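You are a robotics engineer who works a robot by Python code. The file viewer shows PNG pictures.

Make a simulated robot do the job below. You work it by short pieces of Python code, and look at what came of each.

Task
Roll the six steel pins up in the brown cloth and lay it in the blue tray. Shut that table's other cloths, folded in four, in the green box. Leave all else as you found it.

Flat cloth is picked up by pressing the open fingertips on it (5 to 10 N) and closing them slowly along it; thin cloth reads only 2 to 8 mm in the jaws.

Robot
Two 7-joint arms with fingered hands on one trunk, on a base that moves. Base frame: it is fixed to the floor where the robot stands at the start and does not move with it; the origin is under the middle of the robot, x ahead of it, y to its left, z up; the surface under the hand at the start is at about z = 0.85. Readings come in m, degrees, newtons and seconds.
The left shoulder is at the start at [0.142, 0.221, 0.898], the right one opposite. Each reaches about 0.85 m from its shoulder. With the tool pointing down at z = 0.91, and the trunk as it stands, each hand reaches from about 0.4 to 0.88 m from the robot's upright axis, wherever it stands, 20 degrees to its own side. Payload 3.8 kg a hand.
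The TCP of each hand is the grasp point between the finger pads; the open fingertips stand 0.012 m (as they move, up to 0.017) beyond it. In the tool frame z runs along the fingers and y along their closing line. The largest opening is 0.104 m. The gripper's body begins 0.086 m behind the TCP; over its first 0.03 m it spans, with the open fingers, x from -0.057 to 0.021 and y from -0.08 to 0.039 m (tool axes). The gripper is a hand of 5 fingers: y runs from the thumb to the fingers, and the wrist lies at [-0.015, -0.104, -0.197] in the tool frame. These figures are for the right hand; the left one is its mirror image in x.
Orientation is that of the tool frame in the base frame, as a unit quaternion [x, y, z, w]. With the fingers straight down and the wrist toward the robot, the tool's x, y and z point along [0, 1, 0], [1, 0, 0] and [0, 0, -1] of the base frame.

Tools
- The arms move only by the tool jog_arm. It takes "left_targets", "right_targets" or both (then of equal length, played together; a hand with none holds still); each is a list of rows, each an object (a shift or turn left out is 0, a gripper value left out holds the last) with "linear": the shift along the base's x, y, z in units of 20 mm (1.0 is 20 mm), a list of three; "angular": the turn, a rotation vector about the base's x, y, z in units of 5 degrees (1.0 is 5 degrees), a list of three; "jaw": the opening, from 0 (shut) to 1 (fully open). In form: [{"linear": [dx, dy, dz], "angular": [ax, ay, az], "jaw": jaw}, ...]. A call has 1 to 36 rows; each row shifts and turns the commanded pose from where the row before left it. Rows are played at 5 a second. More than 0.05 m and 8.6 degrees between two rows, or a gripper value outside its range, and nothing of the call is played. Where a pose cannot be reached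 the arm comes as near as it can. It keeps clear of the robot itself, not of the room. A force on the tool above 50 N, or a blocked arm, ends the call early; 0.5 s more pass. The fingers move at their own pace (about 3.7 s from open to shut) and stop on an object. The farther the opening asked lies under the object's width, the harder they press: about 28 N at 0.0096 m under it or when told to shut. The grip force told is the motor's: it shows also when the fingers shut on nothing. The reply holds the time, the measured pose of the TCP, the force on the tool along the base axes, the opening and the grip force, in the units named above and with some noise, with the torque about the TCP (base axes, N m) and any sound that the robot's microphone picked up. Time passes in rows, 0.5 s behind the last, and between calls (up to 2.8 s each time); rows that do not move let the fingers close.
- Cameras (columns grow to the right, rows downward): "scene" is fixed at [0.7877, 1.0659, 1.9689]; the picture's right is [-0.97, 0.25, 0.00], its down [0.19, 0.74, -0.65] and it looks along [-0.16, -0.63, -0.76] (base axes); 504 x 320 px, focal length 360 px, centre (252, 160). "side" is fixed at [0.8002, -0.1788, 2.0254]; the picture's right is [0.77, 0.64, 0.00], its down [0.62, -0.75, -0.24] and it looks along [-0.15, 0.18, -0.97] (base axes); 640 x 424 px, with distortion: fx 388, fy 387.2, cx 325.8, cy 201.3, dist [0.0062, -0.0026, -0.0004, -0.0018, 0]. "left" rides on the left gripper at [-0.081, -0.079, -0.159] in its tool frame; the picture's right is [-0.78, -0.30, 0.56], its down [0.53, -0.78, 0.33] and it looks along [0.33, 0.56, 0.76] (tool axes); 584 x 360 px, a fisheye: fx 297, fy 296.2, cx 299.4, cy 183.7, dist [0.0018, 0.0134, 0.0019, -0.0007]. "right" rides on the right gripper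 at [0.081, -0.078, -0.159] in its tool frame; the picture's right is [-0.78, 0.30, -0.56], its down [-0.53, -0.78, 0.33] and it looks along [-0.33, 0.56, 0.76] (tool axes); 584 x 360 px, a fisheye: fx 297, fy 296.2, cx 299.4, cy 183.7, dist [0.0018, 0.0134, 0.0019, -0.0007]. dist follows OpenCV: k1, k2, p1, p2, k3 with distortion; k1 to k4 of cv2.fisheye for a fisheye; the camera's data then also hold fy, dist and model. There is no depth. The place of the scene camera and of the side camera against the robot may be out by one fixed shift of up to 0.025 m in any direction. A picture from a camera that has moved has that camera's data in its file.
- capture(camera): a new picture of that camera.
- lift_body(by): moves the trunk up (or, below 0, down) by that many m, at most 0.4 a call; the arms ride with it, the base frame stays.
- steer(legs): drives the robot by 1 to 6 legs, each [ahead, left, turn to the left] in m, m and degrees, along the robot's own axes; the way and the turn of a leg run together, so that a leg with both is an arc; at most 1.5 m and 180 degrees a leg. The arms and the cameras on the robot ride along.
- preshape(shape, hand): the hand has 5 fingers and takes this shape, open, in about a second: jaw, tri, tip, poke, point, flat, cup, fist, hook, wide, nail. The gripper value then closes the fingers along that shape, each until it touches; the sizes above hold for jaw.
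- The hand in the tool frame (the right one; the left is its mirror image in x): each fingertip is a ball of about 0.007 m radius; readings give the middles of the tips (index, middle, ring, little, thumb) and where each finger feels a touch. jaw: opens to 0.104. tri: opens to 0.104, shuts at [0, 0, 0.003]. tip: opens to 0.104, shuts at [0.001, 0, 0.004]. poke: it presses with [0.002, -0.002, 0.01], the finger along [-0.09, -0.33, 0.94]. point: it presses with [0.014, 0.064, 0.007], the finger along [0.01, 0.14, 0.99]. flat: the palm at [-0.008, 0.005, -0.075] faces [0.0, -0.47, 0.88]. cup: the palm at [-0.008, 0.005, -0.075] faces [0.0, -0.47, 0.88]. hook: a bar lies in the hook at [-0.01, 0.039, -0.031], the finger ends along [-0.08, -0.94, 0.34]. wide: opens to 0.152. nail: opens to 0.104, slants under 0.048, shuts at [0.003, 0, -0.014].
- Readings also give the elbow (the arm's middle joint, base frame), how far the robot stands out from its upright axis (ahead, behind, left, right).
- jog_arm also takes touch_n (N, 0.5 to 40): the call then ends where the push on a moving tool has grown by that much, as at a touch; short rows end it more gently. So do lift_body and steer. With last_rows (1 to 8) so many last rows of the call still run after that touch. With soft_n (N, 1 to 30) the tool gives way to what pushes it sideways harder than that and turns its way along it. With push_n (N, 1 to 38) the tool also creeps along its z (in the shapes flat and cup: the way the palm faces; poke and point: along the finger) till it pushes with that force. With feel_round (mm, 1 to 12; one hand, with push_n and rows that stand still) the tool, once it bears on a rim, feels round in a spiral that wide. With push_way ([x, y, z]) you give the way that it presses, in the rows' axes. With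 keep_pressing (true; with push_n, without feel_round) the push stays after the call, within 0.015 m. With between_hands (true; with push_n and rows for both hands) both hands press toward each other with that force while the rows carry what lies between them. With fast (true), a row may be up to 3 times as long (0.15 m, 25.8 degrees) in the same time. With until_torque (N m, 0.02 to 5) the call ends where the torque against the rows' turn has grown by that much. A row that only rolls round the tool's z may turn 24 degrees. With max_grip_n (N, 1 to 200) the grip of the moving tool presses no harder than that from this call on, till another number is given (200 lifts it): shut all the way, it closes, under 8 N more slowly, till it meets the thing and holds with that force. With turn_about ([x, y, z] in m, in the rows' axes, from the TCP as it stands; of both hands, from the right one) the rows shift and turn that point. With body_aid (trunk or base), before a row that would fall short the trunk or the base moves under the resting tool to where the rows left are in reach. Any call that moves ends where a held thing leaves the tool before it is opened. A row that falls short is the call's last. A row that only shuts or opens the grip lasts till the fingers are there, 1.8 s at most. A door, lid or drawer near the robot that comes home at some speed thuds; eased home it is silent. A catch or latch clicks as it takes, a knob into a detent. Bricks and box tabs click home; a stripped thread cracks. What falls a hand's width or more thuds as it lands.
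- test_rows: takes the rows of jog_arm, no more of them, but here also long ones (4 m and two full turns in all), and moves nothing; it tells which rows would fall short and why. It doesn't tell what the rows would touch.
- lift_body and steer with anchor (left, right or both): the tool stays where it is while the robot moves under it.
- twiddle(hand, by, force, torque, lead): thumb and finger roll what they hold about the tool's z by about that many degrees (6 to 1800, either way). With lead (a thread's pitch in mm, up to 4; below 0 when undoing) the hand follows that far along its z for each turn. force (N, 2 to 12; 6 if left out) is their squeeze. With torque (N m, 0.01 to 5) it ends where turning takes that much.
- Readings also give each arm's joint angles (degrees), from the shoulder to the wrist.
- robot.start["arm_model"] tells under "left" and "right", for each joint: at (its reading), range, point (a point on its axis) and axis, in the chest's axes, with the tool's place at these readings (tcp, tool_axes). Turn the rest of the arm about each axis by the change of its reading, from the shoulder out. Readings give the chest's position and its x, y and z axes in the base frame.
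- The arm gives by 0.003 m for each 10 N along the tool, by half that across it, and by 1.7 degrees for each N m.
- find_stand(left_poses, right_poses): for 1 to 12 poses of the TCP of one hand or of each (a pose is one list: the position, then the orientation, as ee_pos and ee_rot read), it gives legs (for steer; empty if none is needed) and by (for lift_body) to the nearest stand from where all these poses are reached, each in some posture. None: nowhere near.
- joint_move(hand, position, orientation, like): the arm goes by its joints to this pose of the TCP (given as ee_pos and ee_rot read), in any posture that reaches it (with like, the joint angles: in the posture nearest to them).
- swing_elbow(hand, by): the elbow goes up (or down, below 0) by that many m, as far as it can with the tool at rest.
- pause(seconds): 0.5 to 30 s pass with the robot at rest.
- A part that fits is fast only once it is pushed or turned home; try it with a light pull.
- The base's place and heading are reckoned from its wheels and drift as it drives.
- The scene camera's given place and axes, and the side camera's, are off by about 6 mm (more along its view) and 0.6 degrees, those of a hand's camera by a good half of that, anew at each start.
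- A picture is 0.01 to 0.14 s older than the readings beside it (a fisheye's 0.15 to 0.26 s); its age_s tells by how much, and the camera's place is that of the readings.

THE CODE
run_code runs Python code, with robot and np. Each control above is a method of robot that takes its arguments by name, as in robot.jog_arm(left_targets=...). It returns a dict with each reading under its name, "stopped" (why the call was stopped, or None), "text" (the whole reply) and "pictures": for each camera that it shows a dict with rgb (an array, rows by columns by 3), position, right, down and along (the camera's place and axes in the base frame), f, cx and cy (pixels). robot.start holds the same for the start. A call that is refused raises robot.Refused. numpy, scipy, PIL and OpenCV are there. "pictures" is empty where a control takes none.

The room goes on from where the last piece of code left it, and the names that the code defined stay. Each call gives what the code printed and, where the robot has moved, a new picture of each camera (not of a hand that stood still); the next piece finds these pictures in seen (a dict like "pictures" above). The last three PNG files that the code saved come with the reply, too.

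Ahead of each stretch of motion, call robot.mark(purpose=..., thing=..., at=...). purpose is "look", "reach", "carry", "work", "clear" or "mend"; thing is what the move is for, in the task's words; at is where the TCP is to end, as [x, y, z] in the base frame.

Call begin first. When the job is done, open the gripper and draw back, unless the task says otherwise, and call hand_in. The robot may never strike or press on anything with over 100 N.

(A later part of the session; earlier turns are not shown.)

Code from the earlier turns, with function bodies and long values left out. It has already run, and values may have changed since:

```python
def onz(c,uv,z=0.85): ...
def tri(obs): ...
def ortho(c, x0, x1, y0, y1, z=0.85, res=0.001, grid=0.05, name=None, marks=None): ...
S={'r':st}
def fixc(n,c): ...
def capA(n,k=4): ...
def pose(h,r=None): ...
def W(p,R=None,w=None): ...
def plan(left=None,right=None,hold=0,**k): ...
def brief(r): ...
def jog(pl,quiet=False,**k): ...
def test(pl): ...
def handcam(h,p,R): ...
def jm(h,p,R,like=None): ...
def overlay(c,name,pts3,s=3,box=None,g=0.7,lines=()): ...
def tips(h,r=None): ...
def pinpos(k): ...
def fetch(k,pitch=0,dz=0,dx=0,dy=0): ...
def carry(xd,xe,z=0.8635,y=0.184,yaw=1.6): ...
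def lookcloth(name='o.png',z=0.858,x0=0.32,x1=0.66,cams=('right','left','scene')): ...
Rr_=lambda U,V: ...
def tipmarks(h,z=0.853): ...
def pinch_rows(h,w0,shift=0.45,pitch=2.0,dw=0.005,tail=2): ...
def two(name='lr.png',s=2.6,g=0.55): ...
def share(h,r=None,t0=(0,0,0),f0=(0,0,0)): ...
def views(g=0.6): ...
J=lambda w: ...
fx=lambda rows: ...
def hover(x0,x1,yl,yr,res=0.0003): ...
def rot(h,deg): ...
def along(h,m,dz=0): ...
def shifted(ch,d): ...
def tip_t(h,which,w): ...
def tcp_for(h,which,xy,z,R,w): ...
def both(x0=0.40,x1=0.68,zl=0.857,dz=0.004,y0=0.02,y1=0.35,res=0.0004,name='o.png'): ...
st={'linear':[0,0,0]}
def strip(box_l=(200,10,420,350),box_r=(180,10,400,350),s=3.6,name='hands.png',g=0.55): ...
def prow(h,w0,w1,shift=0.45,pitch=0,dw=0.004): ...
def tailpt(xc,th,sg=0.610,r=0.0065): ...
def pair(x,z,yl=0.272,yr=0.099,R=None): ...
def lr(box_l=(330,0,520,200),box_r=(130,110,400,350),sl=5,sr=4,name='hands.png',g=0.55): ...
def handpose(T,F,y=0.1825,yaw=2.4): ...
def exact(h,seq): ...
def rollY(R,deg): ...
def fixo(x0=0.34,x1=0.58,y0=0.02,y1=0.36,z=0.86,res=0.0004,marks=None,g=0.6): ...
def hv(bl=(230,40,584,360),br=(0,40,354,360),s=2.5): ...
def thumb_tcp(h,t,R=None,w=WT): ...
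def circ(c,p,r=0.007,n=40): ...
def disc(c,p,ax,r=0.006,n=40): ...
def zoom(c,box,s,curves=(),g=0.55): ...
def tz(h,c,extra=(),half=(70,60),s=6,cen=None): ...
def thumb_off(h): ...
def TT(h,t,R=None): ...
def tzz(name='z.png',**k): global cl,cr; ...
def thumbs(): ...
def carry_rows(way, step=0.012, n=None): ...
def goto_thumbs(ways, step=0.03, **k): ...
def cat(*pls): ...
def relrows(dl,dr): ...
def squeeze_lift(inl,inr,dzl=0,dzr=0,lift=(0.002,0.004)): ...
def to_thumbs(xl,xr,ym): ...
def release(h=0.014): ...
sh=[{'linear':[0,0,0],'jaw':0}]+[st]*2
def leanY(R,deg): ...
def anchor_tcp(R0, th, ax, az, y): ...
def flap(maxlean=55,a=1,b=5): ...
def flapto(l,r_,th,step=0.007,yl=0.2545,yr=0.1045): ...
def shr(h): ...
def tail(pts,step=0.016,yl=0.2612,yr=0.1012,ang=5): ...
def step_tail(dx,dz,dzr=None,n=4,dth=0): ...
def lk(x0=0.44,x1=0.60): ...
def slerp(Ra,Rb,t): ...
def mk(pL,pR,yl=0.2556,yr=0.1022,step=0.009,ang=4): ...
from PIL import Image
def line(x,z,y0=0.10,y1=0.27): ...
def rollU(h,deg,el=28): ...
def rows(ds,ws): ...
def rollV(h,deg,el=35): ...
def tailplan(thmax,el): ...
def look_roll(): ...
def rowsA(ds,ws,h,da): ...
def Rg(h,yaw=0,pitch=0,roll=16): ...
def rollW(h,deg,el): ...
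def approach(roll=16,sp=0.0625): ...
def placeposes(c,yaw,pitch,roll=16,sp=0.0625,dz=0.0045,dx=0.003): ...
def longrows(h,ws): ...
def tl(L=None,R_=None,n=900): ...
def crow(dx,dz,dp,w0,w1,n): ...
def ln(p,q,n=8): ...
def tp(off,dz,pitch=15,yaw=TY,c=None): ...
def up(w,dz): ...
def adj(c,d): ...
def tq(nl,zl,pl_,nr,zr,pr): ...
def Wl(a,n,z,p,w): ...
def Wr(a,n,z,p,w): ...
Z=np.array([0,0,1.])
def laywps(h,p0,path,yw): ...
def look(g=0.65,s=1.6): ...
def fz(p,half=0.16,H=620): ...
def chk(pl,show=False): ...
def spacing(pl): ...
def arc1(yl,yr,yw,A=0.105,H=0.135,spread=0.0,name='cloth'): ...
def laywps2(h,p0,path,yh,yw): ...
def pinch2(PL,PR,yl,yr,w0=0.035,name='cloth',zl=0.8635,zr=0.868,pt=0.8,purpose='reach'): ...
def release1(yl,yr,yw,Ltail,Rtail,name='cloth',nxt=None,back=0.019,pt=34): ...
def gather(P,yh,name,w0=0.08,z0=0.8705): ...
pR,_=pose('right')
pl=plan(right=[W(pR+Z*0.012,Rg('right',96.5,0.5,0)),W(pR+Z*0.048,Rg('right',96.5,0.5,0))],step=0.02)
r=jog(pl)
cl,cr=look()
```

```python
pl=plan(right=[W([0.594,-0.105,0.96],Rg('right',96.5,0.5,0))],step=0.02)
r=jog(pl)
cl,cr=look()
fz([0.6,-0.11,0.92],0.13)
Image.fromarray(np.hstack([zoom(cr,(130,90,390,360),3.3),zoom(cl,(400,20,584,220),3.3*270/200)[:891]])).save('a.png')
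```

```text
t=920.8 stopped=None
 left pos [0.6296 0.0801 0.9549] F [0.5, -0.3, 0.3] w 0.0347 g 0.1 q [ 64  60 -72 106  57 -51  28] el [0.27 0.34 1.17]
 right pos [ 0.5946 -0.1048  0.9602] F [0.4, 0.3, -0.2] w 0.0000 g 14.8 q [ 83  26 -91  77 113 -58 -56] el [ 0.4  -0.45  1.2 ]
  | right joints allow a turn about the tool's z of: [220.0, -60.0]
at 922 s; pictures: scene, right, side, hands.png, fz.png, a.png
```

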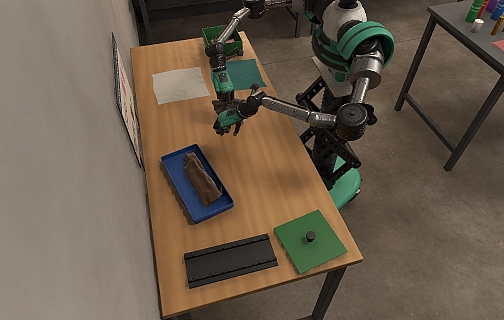

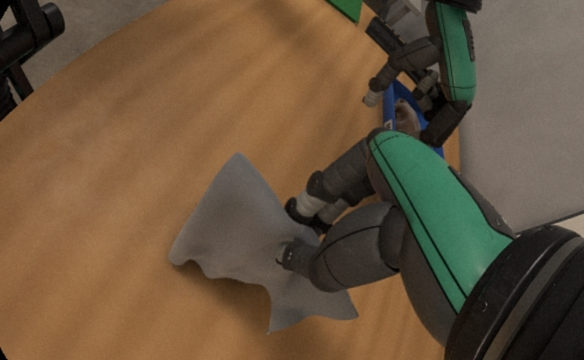

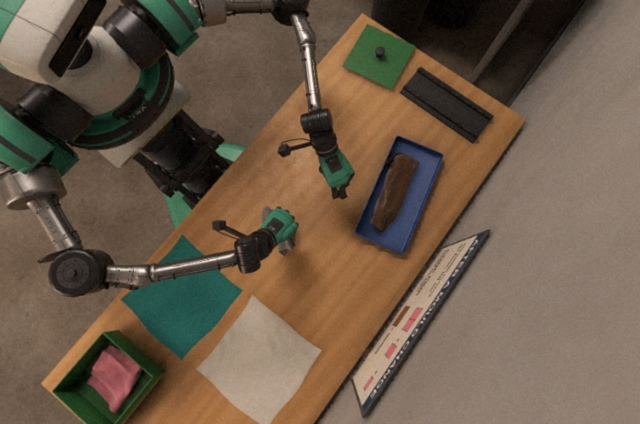

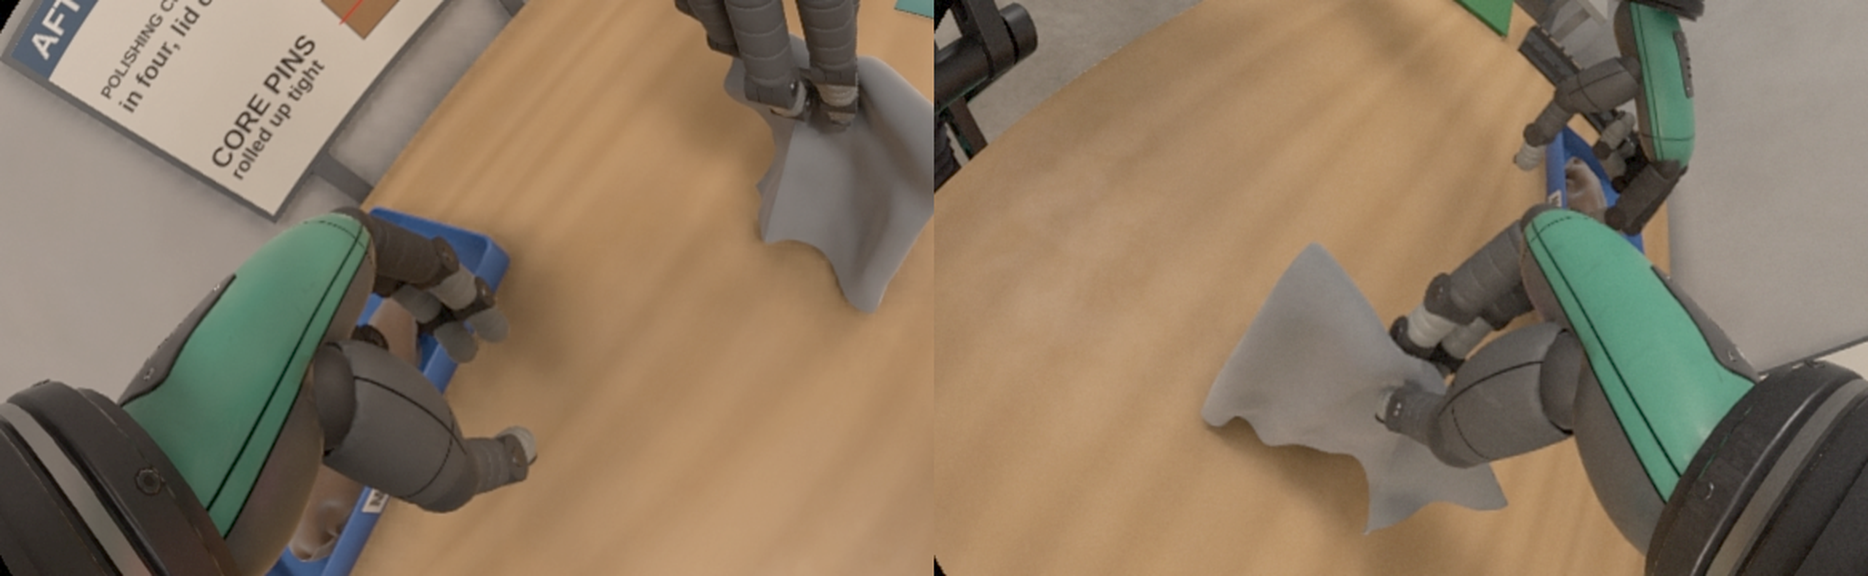

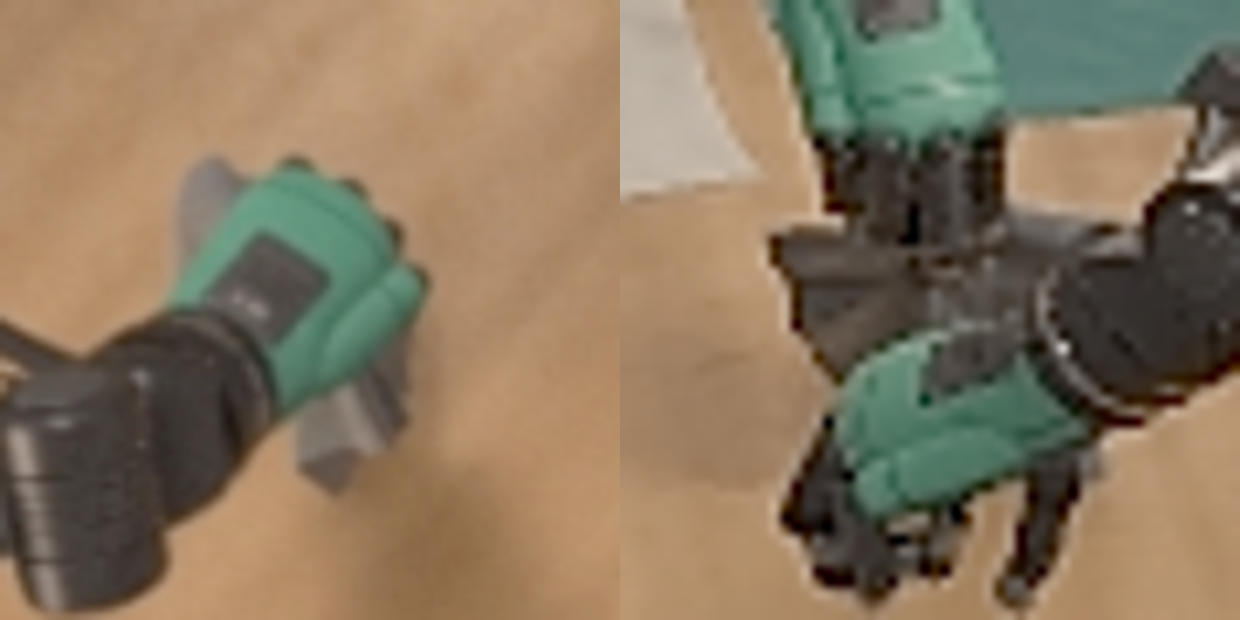

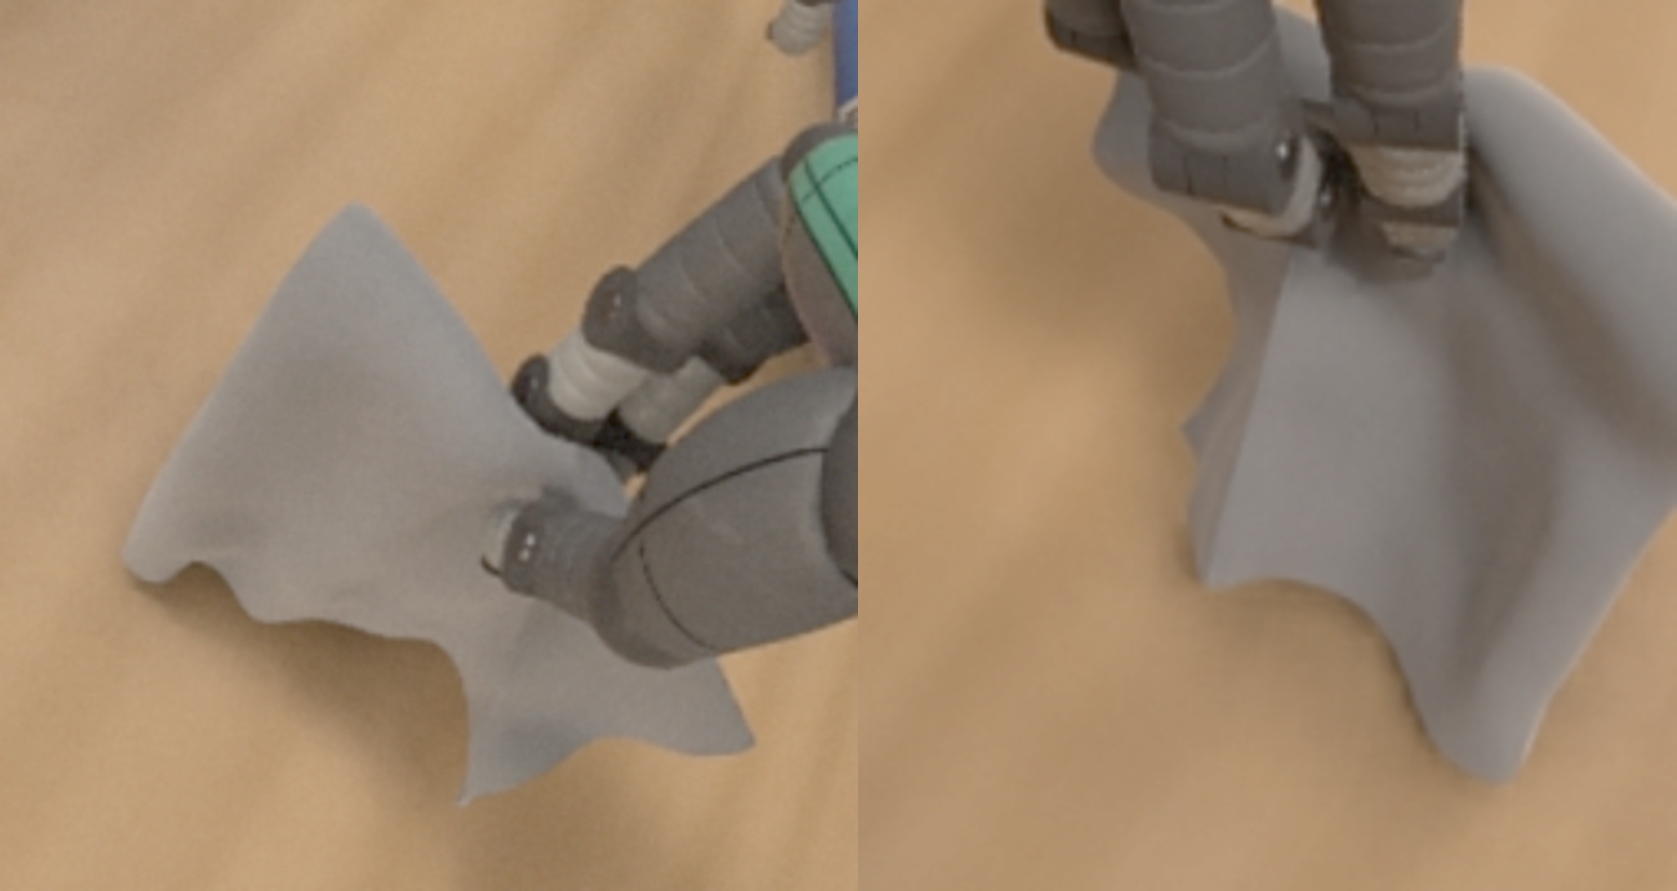

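```python
Rw=[W([0.59,-0.16,1.01],Rg('right',88,0,0)),W([0.565,-0.40,1.06],Rg('right',50,-3,0)),W([0.515,-0.65,1.07],Rg('right',10,-6,0)),W([0.498,-0.700,1.06],Rg('right',2,-8,0))]
pl=plan(right=Rw,step=0.035); print(len(pl['right_targets']))
if chk(pl):
    robot.mark(purpose='carry',thing='grey cloth',at=[0.532,-0.70,0.905])
    r=jog(pl)
    cl,cr=look()
    fz([0.5,-0.70,0.96],0.18)
    Image.fromarray(np.asarray(ortho(cr,0.38,0.66,-0.84,-0.56,z=0.933,res=0.0004,grid=0.02))).save('o.png')
```

```text
20
t=926.3 stopped=None
 left pos [0.6296 0.08   0.9551] F [0.4, 0.2, 0.3] w 0.0347 g 0.0 q [ 64  60 -72 106  57 -51  28] el [0.27 0.34 1.17]
 right pos [ 0.4973 -0.7005  1.0605] F [0.3, 0.3, 0.2] w 0.0000 g 14.7 q [ 98 100 -90  90  95 -66 -12] el [ 0.1  -0.64  1.25]
  | right joints allow a turn about the tool's z of: [160.0, -80.0]
at 927 s; pictures: scene, right, side, hands.png, fz.png, o.png
```

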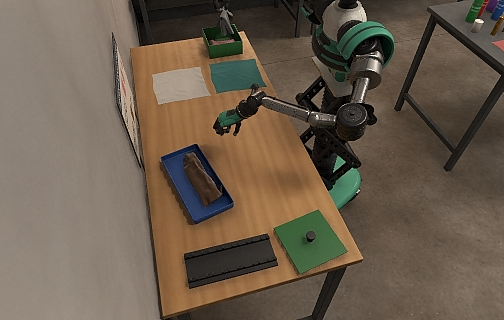

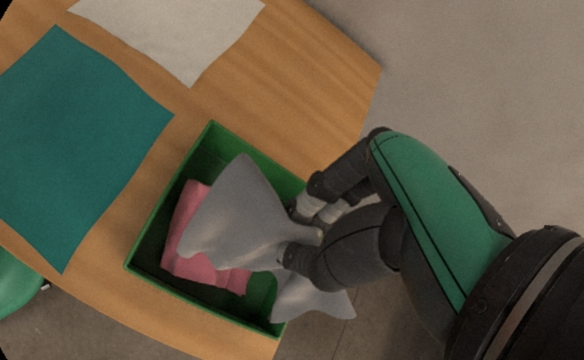

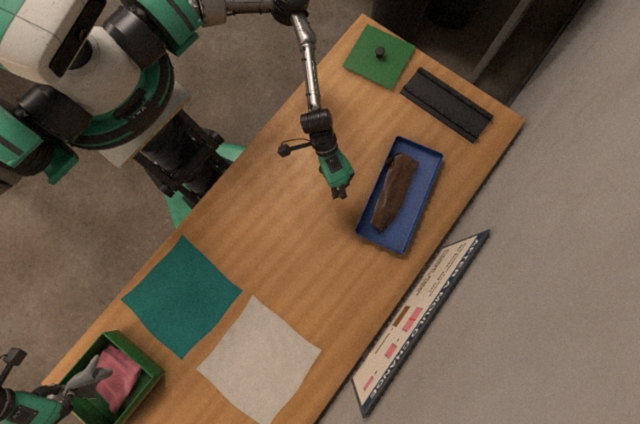

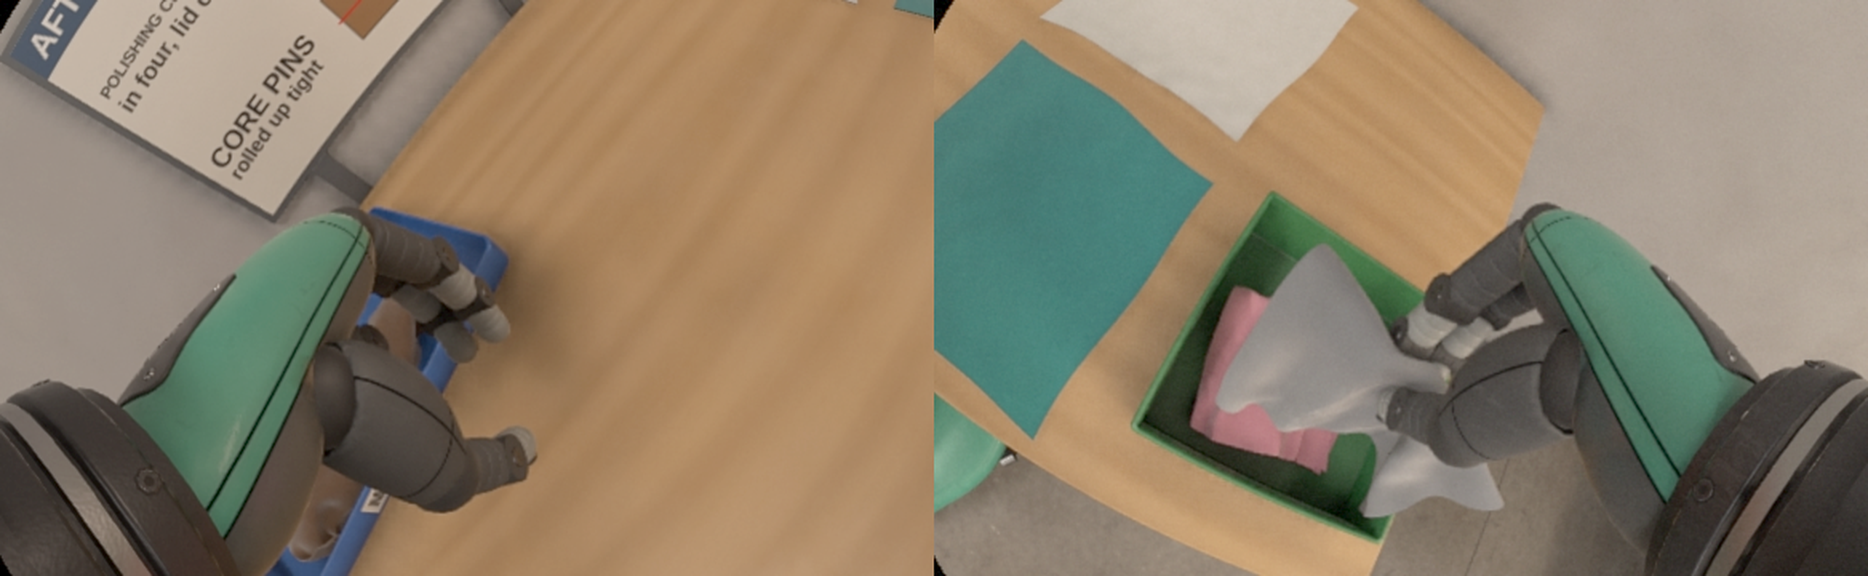

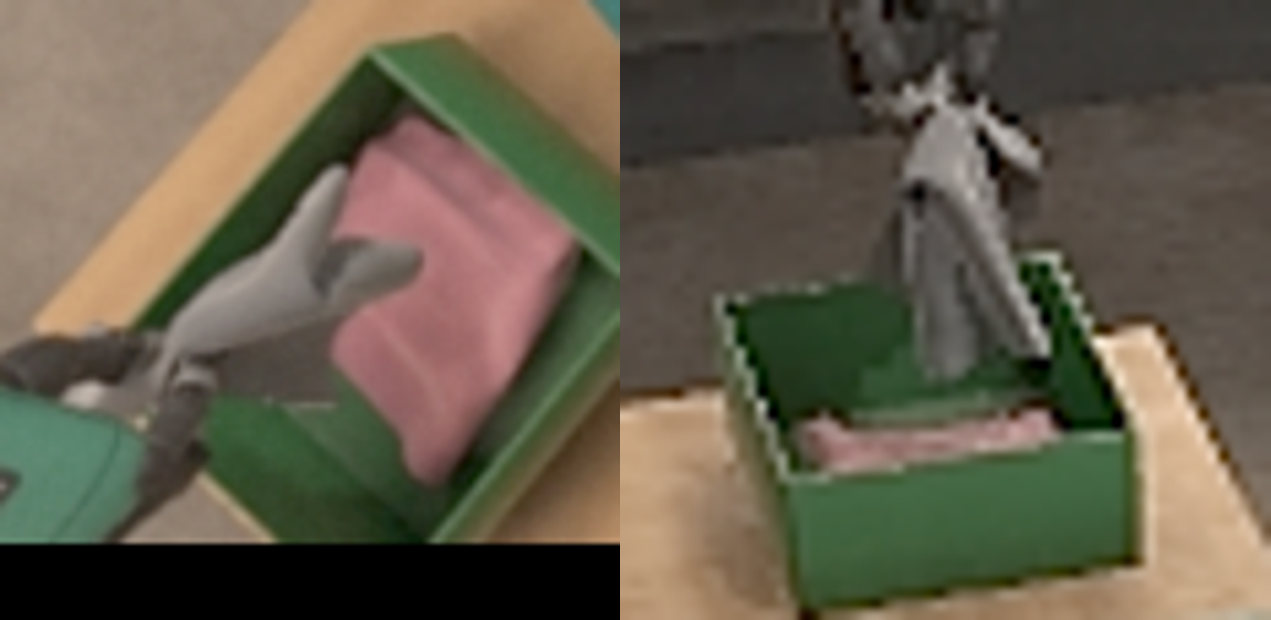

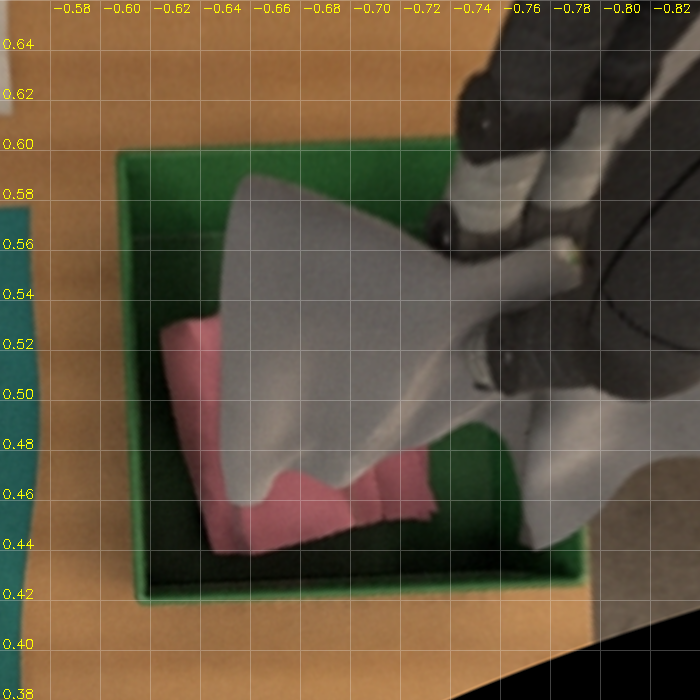

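```python
cs=capA('side',6); cc=capA('scene',6); cr=capA('right',3)
a=zoom(cs,(30,334,130,424),9); b=zoom(cc,(195,0,255,60),810/60)
Image.fromarray(np.hstack([a[:810],b[:810]])).save('a.png')
```

```text
at 927 s; pictures: a.png
```

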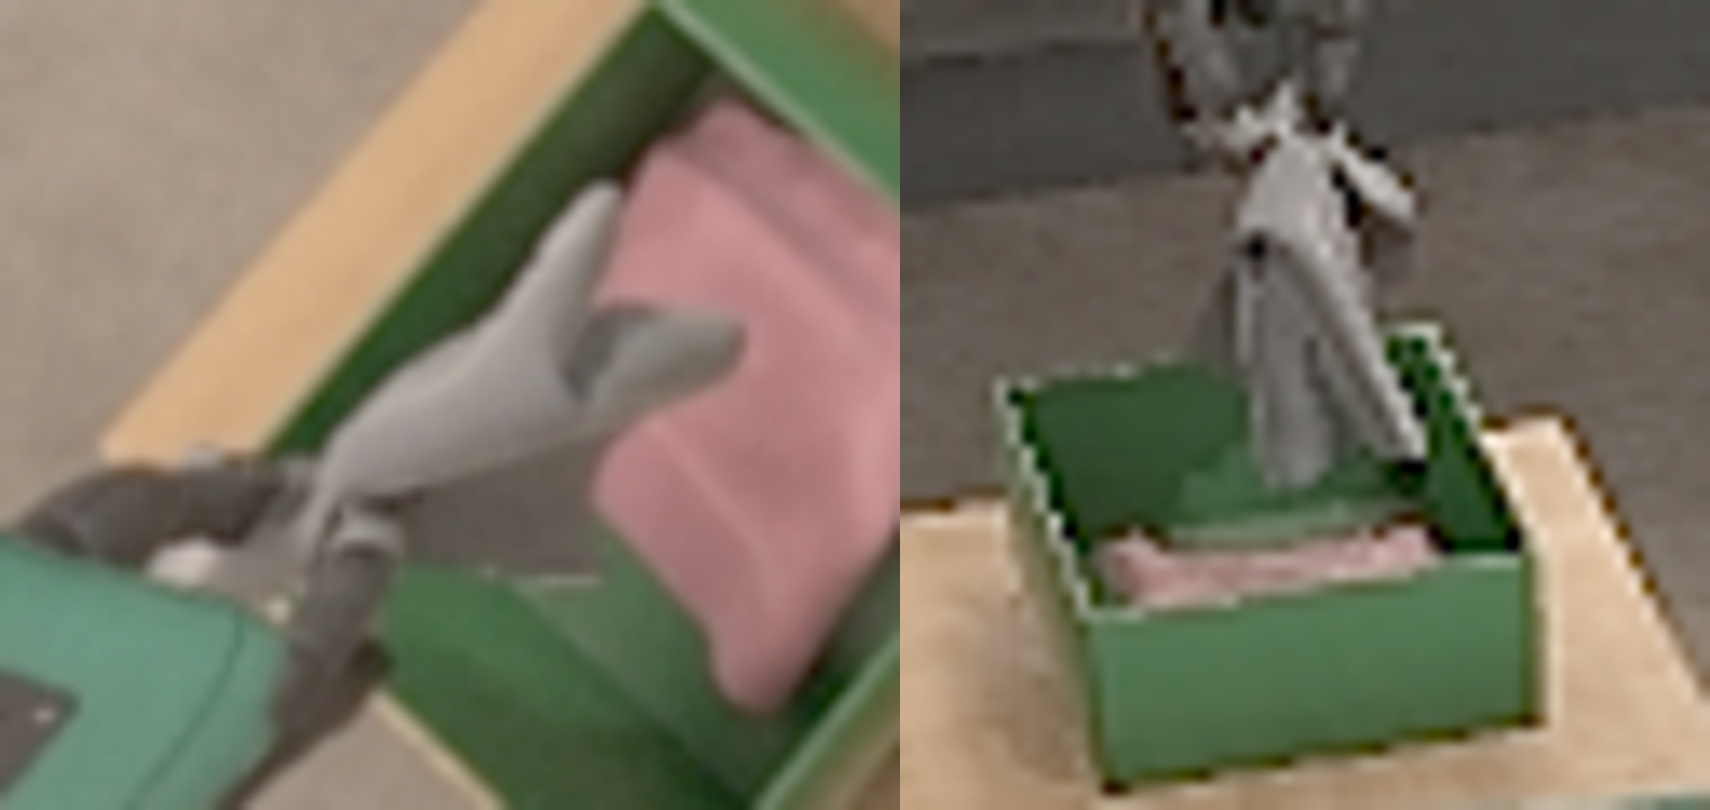

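```python
S_=lambda x,y:(30+x/9-0.5,334+y/9-0.5); C_=lambda x,y:(195+(x-900)/13.5-0.5,y/13.5-0.5)
print('ridge left',tri([(cs,S_(575,400)),(cc,C_(1250,235)),(cr,(244,152))]))
print('top left corner',tri([(cs,S_(612,185)),(cc,C_(1418,458)),(cr,(180,250))]))
print('bottom left corner',tri([(cs,S_(742,330)),(cc,C_(1290,485))]))
print('flare',tri([(cc,C_(1412,215)),(cr,(270,321))]))
print('bottom right?',[np.round(onz(cs,S_(595,575),z),3) for z in (0.96,0.98,1.0)])
print('ridge right',[np.round(onz(cr,(355,317),z),3) for z in (1.06,1.08,1.1)])
```

```text
ridge left (array([ 0.5251, -0.6438,  1.0589]), [array([0.3, 0. ]), array([-0. , -0.1]), array([-0.7,  0.8])])
top left corner (array([ 0.4614, -0.652 ,  0.9551]), [array([0. , 0.7]), array([0.3, 0. ]), array([-0.5, -0.7])])
bottom left corner (array([ 0.5136, -0.6579,  0.9469]), [array([-0.1, -0.1]), array([-0.1,  0.1])])
flare (array([ 0.4437, -0.7363,  1.0095]), [array([0.4, 0.1]), array([ 1.8, -2. ])])
bottom right? [array([ 0.533, -0.72 ,  0.96 ]), array([ 0.538, -0.71 ,  0.98 ]), array([ 0.543, -0.699,  1.   ])]
ridge right [array([ 0.468, -0.772,  1.06 ]), array([ 0.465, -0.754,  1.08 ]), array([ 0.461, -0.737,  1.1  ])]
at 927 s; pictures: none, as the robot has not moved
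```

```python
print('ridge right',tri([(cc,C_(1338,128)),(cr,(355,317))]))
print('wing',tri([(cc,C_(1188,372)),(cs,S_(595,575))]))
print('wing2',tri([(cc,C_(1215,420)),(cs,S_(595,575))]))
a=np.asarray(zoom(cc,(205,0,245,45),20)).astype(float)
a=((a-a.min())/(np.percentile(a,97)-a.min())).clip(0,1)**0.8*255
b=np.asarray(zoom(cr,(160,130,380,350),900/220))
Image.fromarray(np.hstack([a.astype(np.uint8)[:900],b[:900]])).save('a.png')
```

```text
ridge right (array([ 0.4685, -0.8014,  1.0204]), [array([-1.1, -0.7]), array([-6.7,  4.3])])
wing (array([ 0.5386, -0.7155,  0.968 ]), [array([ 0.6, -0.2]), array([1.1, 0.9])])
wing2 (array([ 0.5286, -0.7324,  0.9363]), [array([ 0.3, -0.1]), array([0.5, 0.4])])
at 927 s; pictures: a.png
```

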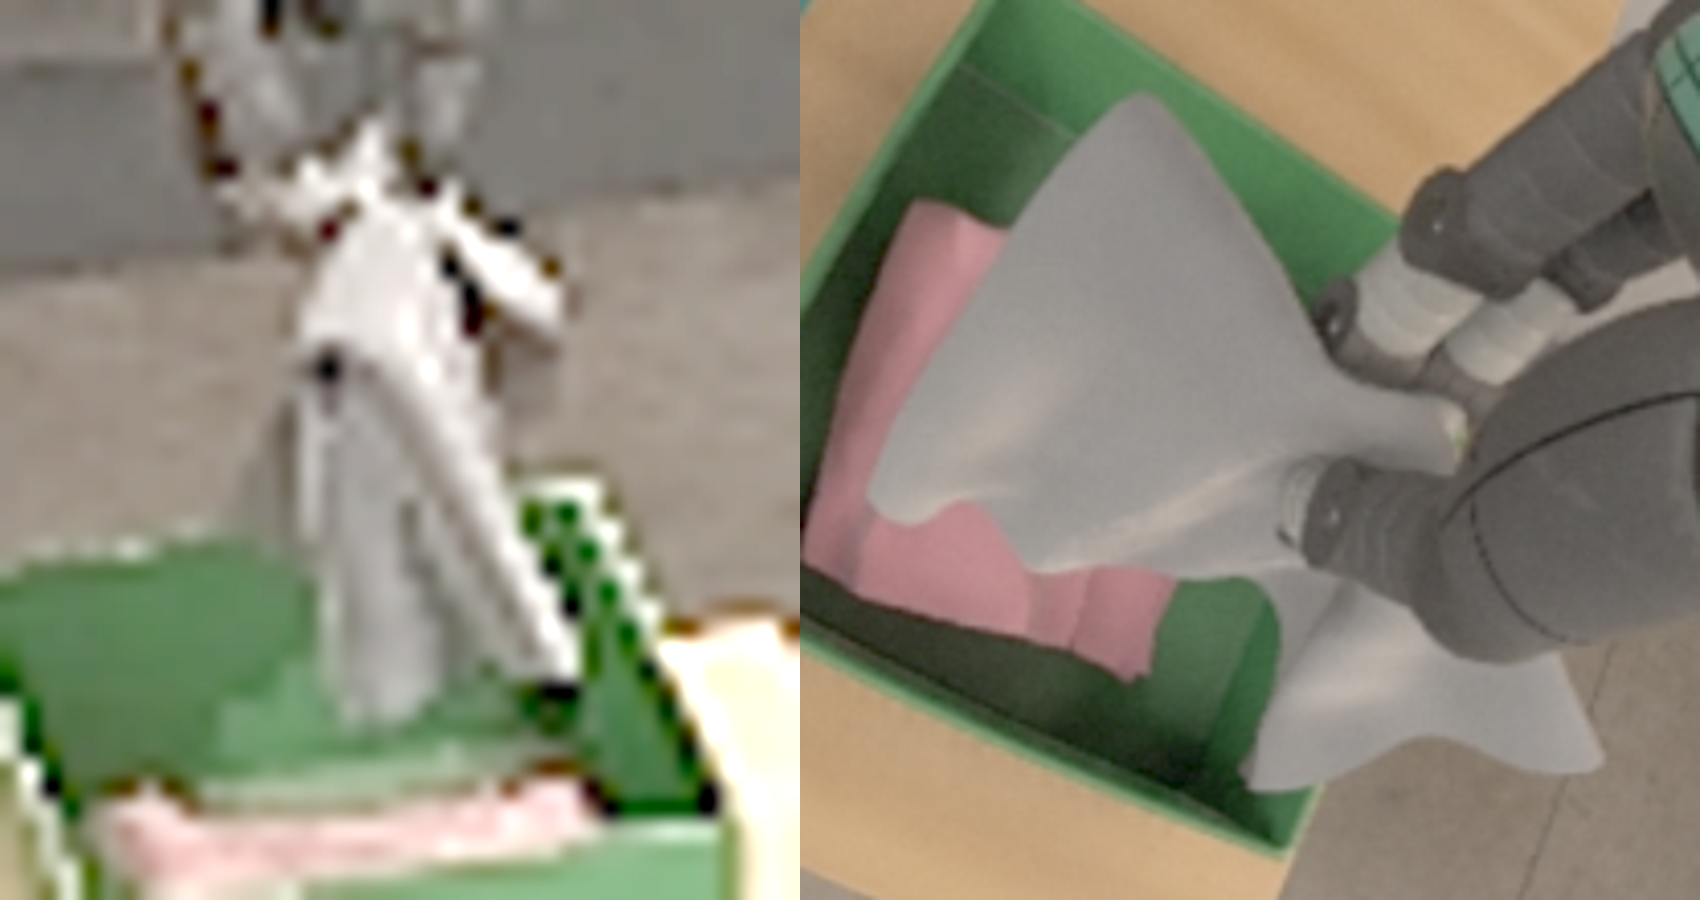

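```python
Rw=[W([0.494,-0.696,1.03],Rg('right',2,-14,0)),W([0.484,-0.695,1.002],Rg('right',2,-26,0)),W([0.466,-0.695,0.985],Rg('right',2,-37,0))]
pl=plan(right=Rw,step=0.02)
def boxlook():
    cs=capA('side',6); cc=capA('scene',6); cr=capA('right',2)
    a=zoom(cs,(50,324,160,424),7); b=zoom(cc,(195,5,255,60),700/55); c=zoom(cr,(60,40,400,360),700/320)
    Image.fromarray(np.hstack([a[:700],b[:700,100:660],c[:700]])).save('a.png')
    return cs,cc,cr
if chk(pl):
    r=jog(pl)
    cs,cc,cr=boxlook()
```

```text
t=928.5 stopped=None
 left pos [0.6296 0.08   0.9552] F [0.1, 0.0, 0.4] w 0.0347 g 0.1 q [ 64  60 -72 106  57 -51  28] el [0.27 0.34 1.17]
 right pos [ 0.4661 -0.6947  0.9848] F [0.5, 0.2, 0.2] w 0.0000 g 15.5 q [ 90  84 -94  76  92 -83 -10] el [ 0.18 -0.63  1.24]
  | right joints allow a turn about the tool's z of: [130.0, -50.0]
at 929 s; pictures: scene, right, side
```

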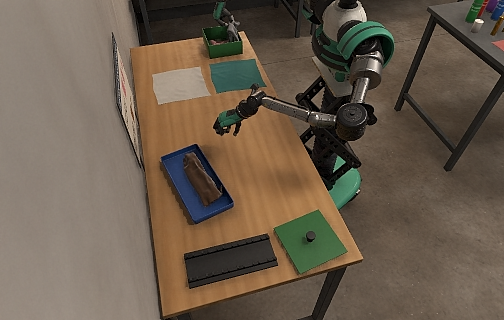

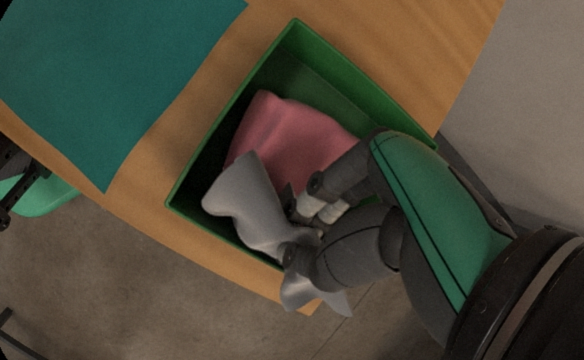

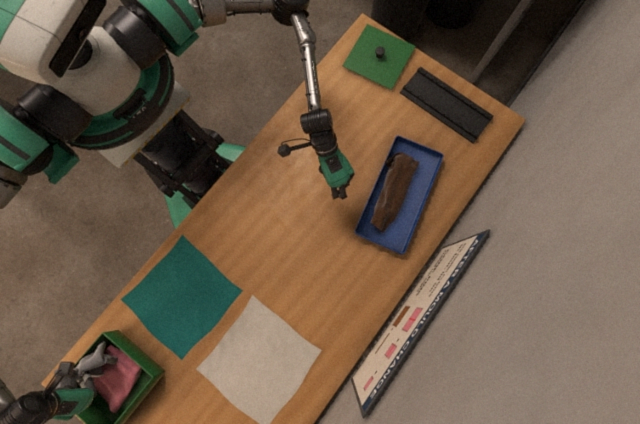

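View a.png

```text
The path a.png is not an absolute path, it should start with `/`. Maybe you meant /a.png?
```

```python
import os
cs,cc,cr=boxlook()
Image.open('a.png').save('box1.png')
Image.fromarray(np.asarray(ortho(cs,0.38,0.66,-0.84,-0.56,z=0.875,res=0.0004,grid=0.02))).save('o.png')
print(os.getcwd())
```

```text
/workdir/runs/start0
at 929 s; pictures: o.png
```

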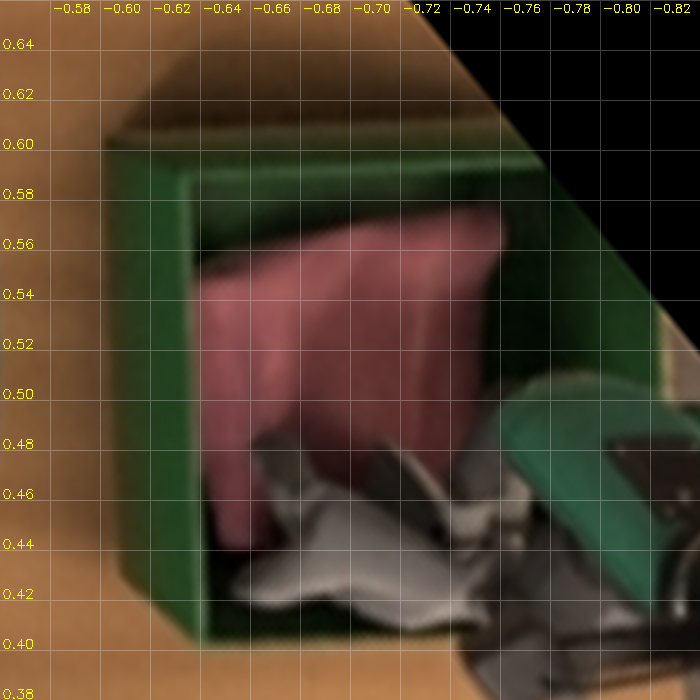

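```python
def boxlook():
    cs=capA('side',6); cc=capA('scene',6); cr=capA('right',2)
    a=zoom(cs,(50,324,160,424),6); b=zoom(cc,(195,5,255,60),600/55); c=zoom(cr,(60,40,400,360),600/320)
    Image.fromarray(np.hstack([a[:600],b[:600,80:580],c[:600]])).save('a.png')
    return cs,cc,cr
Rw=[W([0.436,-0.696,0.988],Rg('right',2,-37,0)),W([0.434,-0.696,0.975],Rg('right',2,-37,0))]
pl=plan(right=Rw,step=0.015)
if chk(pl):
    r=jog(pl)
    cs,cc,cr=boxlook()
    Image.fromarray(np.asarray(ortho(cs,0.38,0.66,-0.84,-0.56,z=0.872,res=0.0004,grid=0.02))).save('o.png')
```

```text
t=930.3 stopped=None
 left pos [0.6295 0.0799 0.9552] F [0.2, -0.2, 0.4] w 0.0347 g 0.2 q [ 64  60 -72 106  57 -51  28] el [0.27 0.34 1.17]
 right pos [ 0.4342 -0.6961  0.9751] F [0.4, 0.0, 0.1] w 0.0000 g 14.7 q [ 88  90 -94  82  91 -82 -10] el [ 0.15 -0.64  1.24]
  | right joints allow a turn about the tool's z of: [130.0, -70.0]
at 930 s; pictures: scene, right, side, a.png, o.png
```

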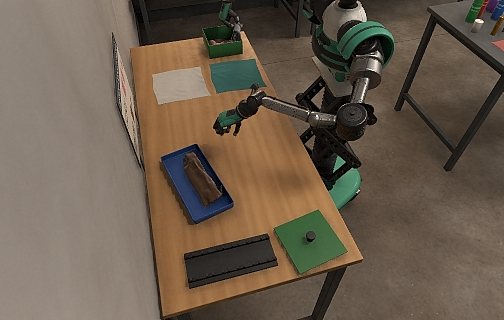

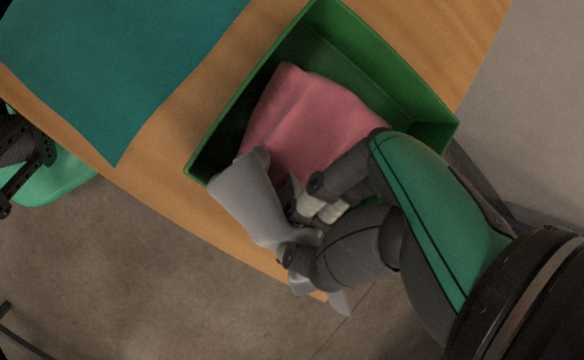

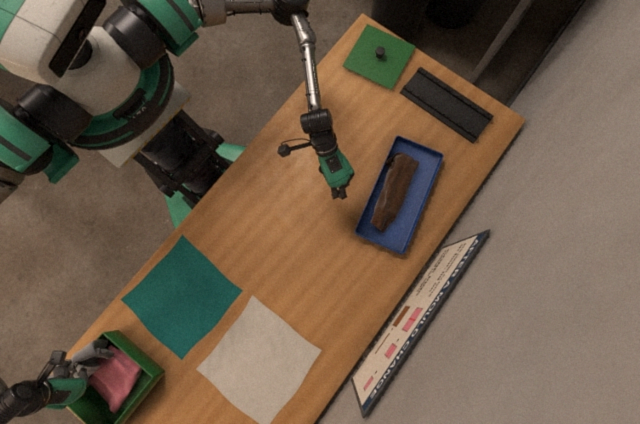

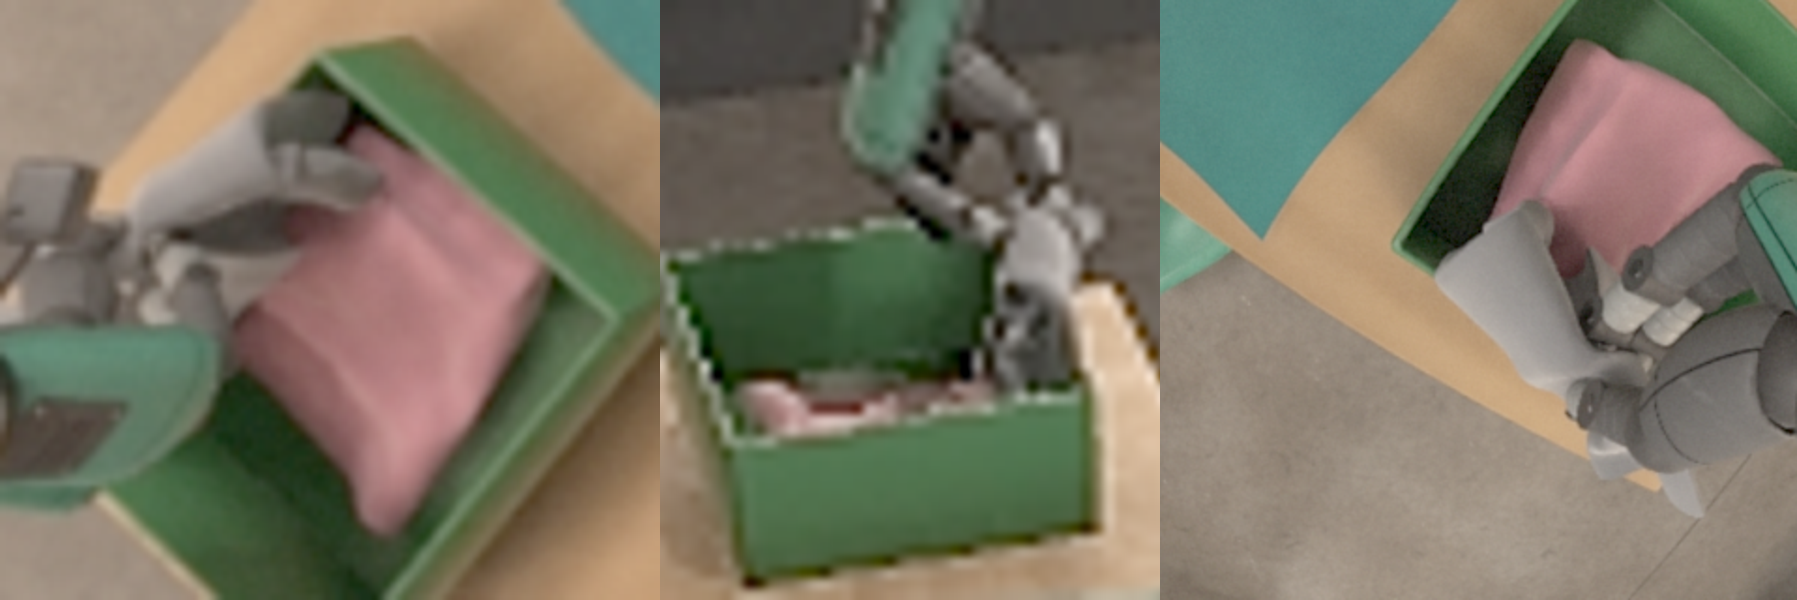

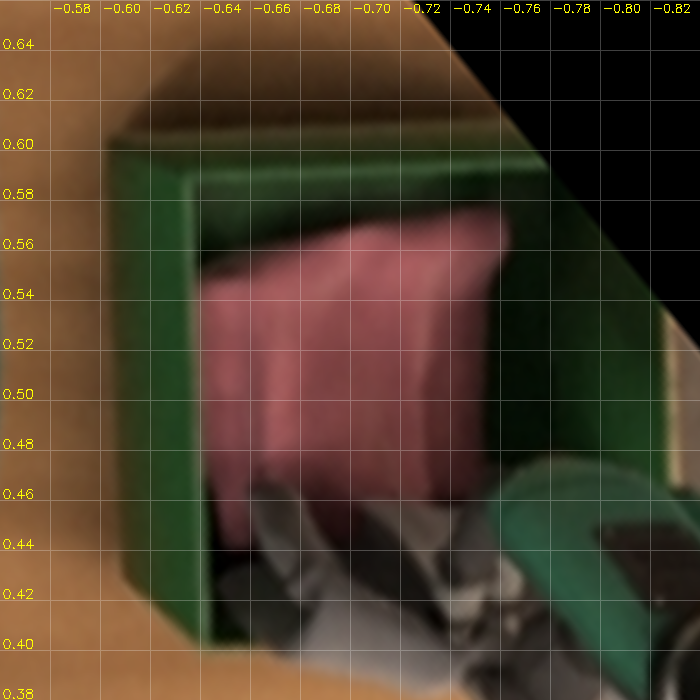

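```python
Rw=[W([0.462,-0.696,0.978],Rg('right',2,-36,0)),W([0.497,-0.696,0.969],Rg('right',3,-33,0)),W([0.526,-0.696,0.948],Rg('right',4,-27,0)),W([0.540,-0.696,0.915],Rg('right',5,-16,0))]
pl=plan(right=Rw,step=0.013)
if chk(pl):
    r=jog(pl)
    cs,cc,cr=boxlook()
    Image.fromarray(np.asarray(ortho(cr,0.40,0.63,-0.81,-0.59,z=0.88,res=0.0003,grid=0.02))).save('o.png')
```

```text
t=933.4 stopped=None
 left pos [0.6296 0.08   0.9551] F [0.2, -0.2, 0.1] w 0.0347 g 0.0 q [ 64  60 -72 106  57 -51  28] el [0.27 0.34 1.17]
 right pos [ 0.5402 -0.6955  0.9148] F [0.5, 0.1, 0.3] w 0.0000 g 14.6 q [ 82  82 -98  72 101 -52 -18] el [ 0.19 -0.63  1.23]
  | right joints allow a turn about the tool's z of: [140.0, -40.0]
at 933 s; pictures: scene, right, side, a.png, o.png
```

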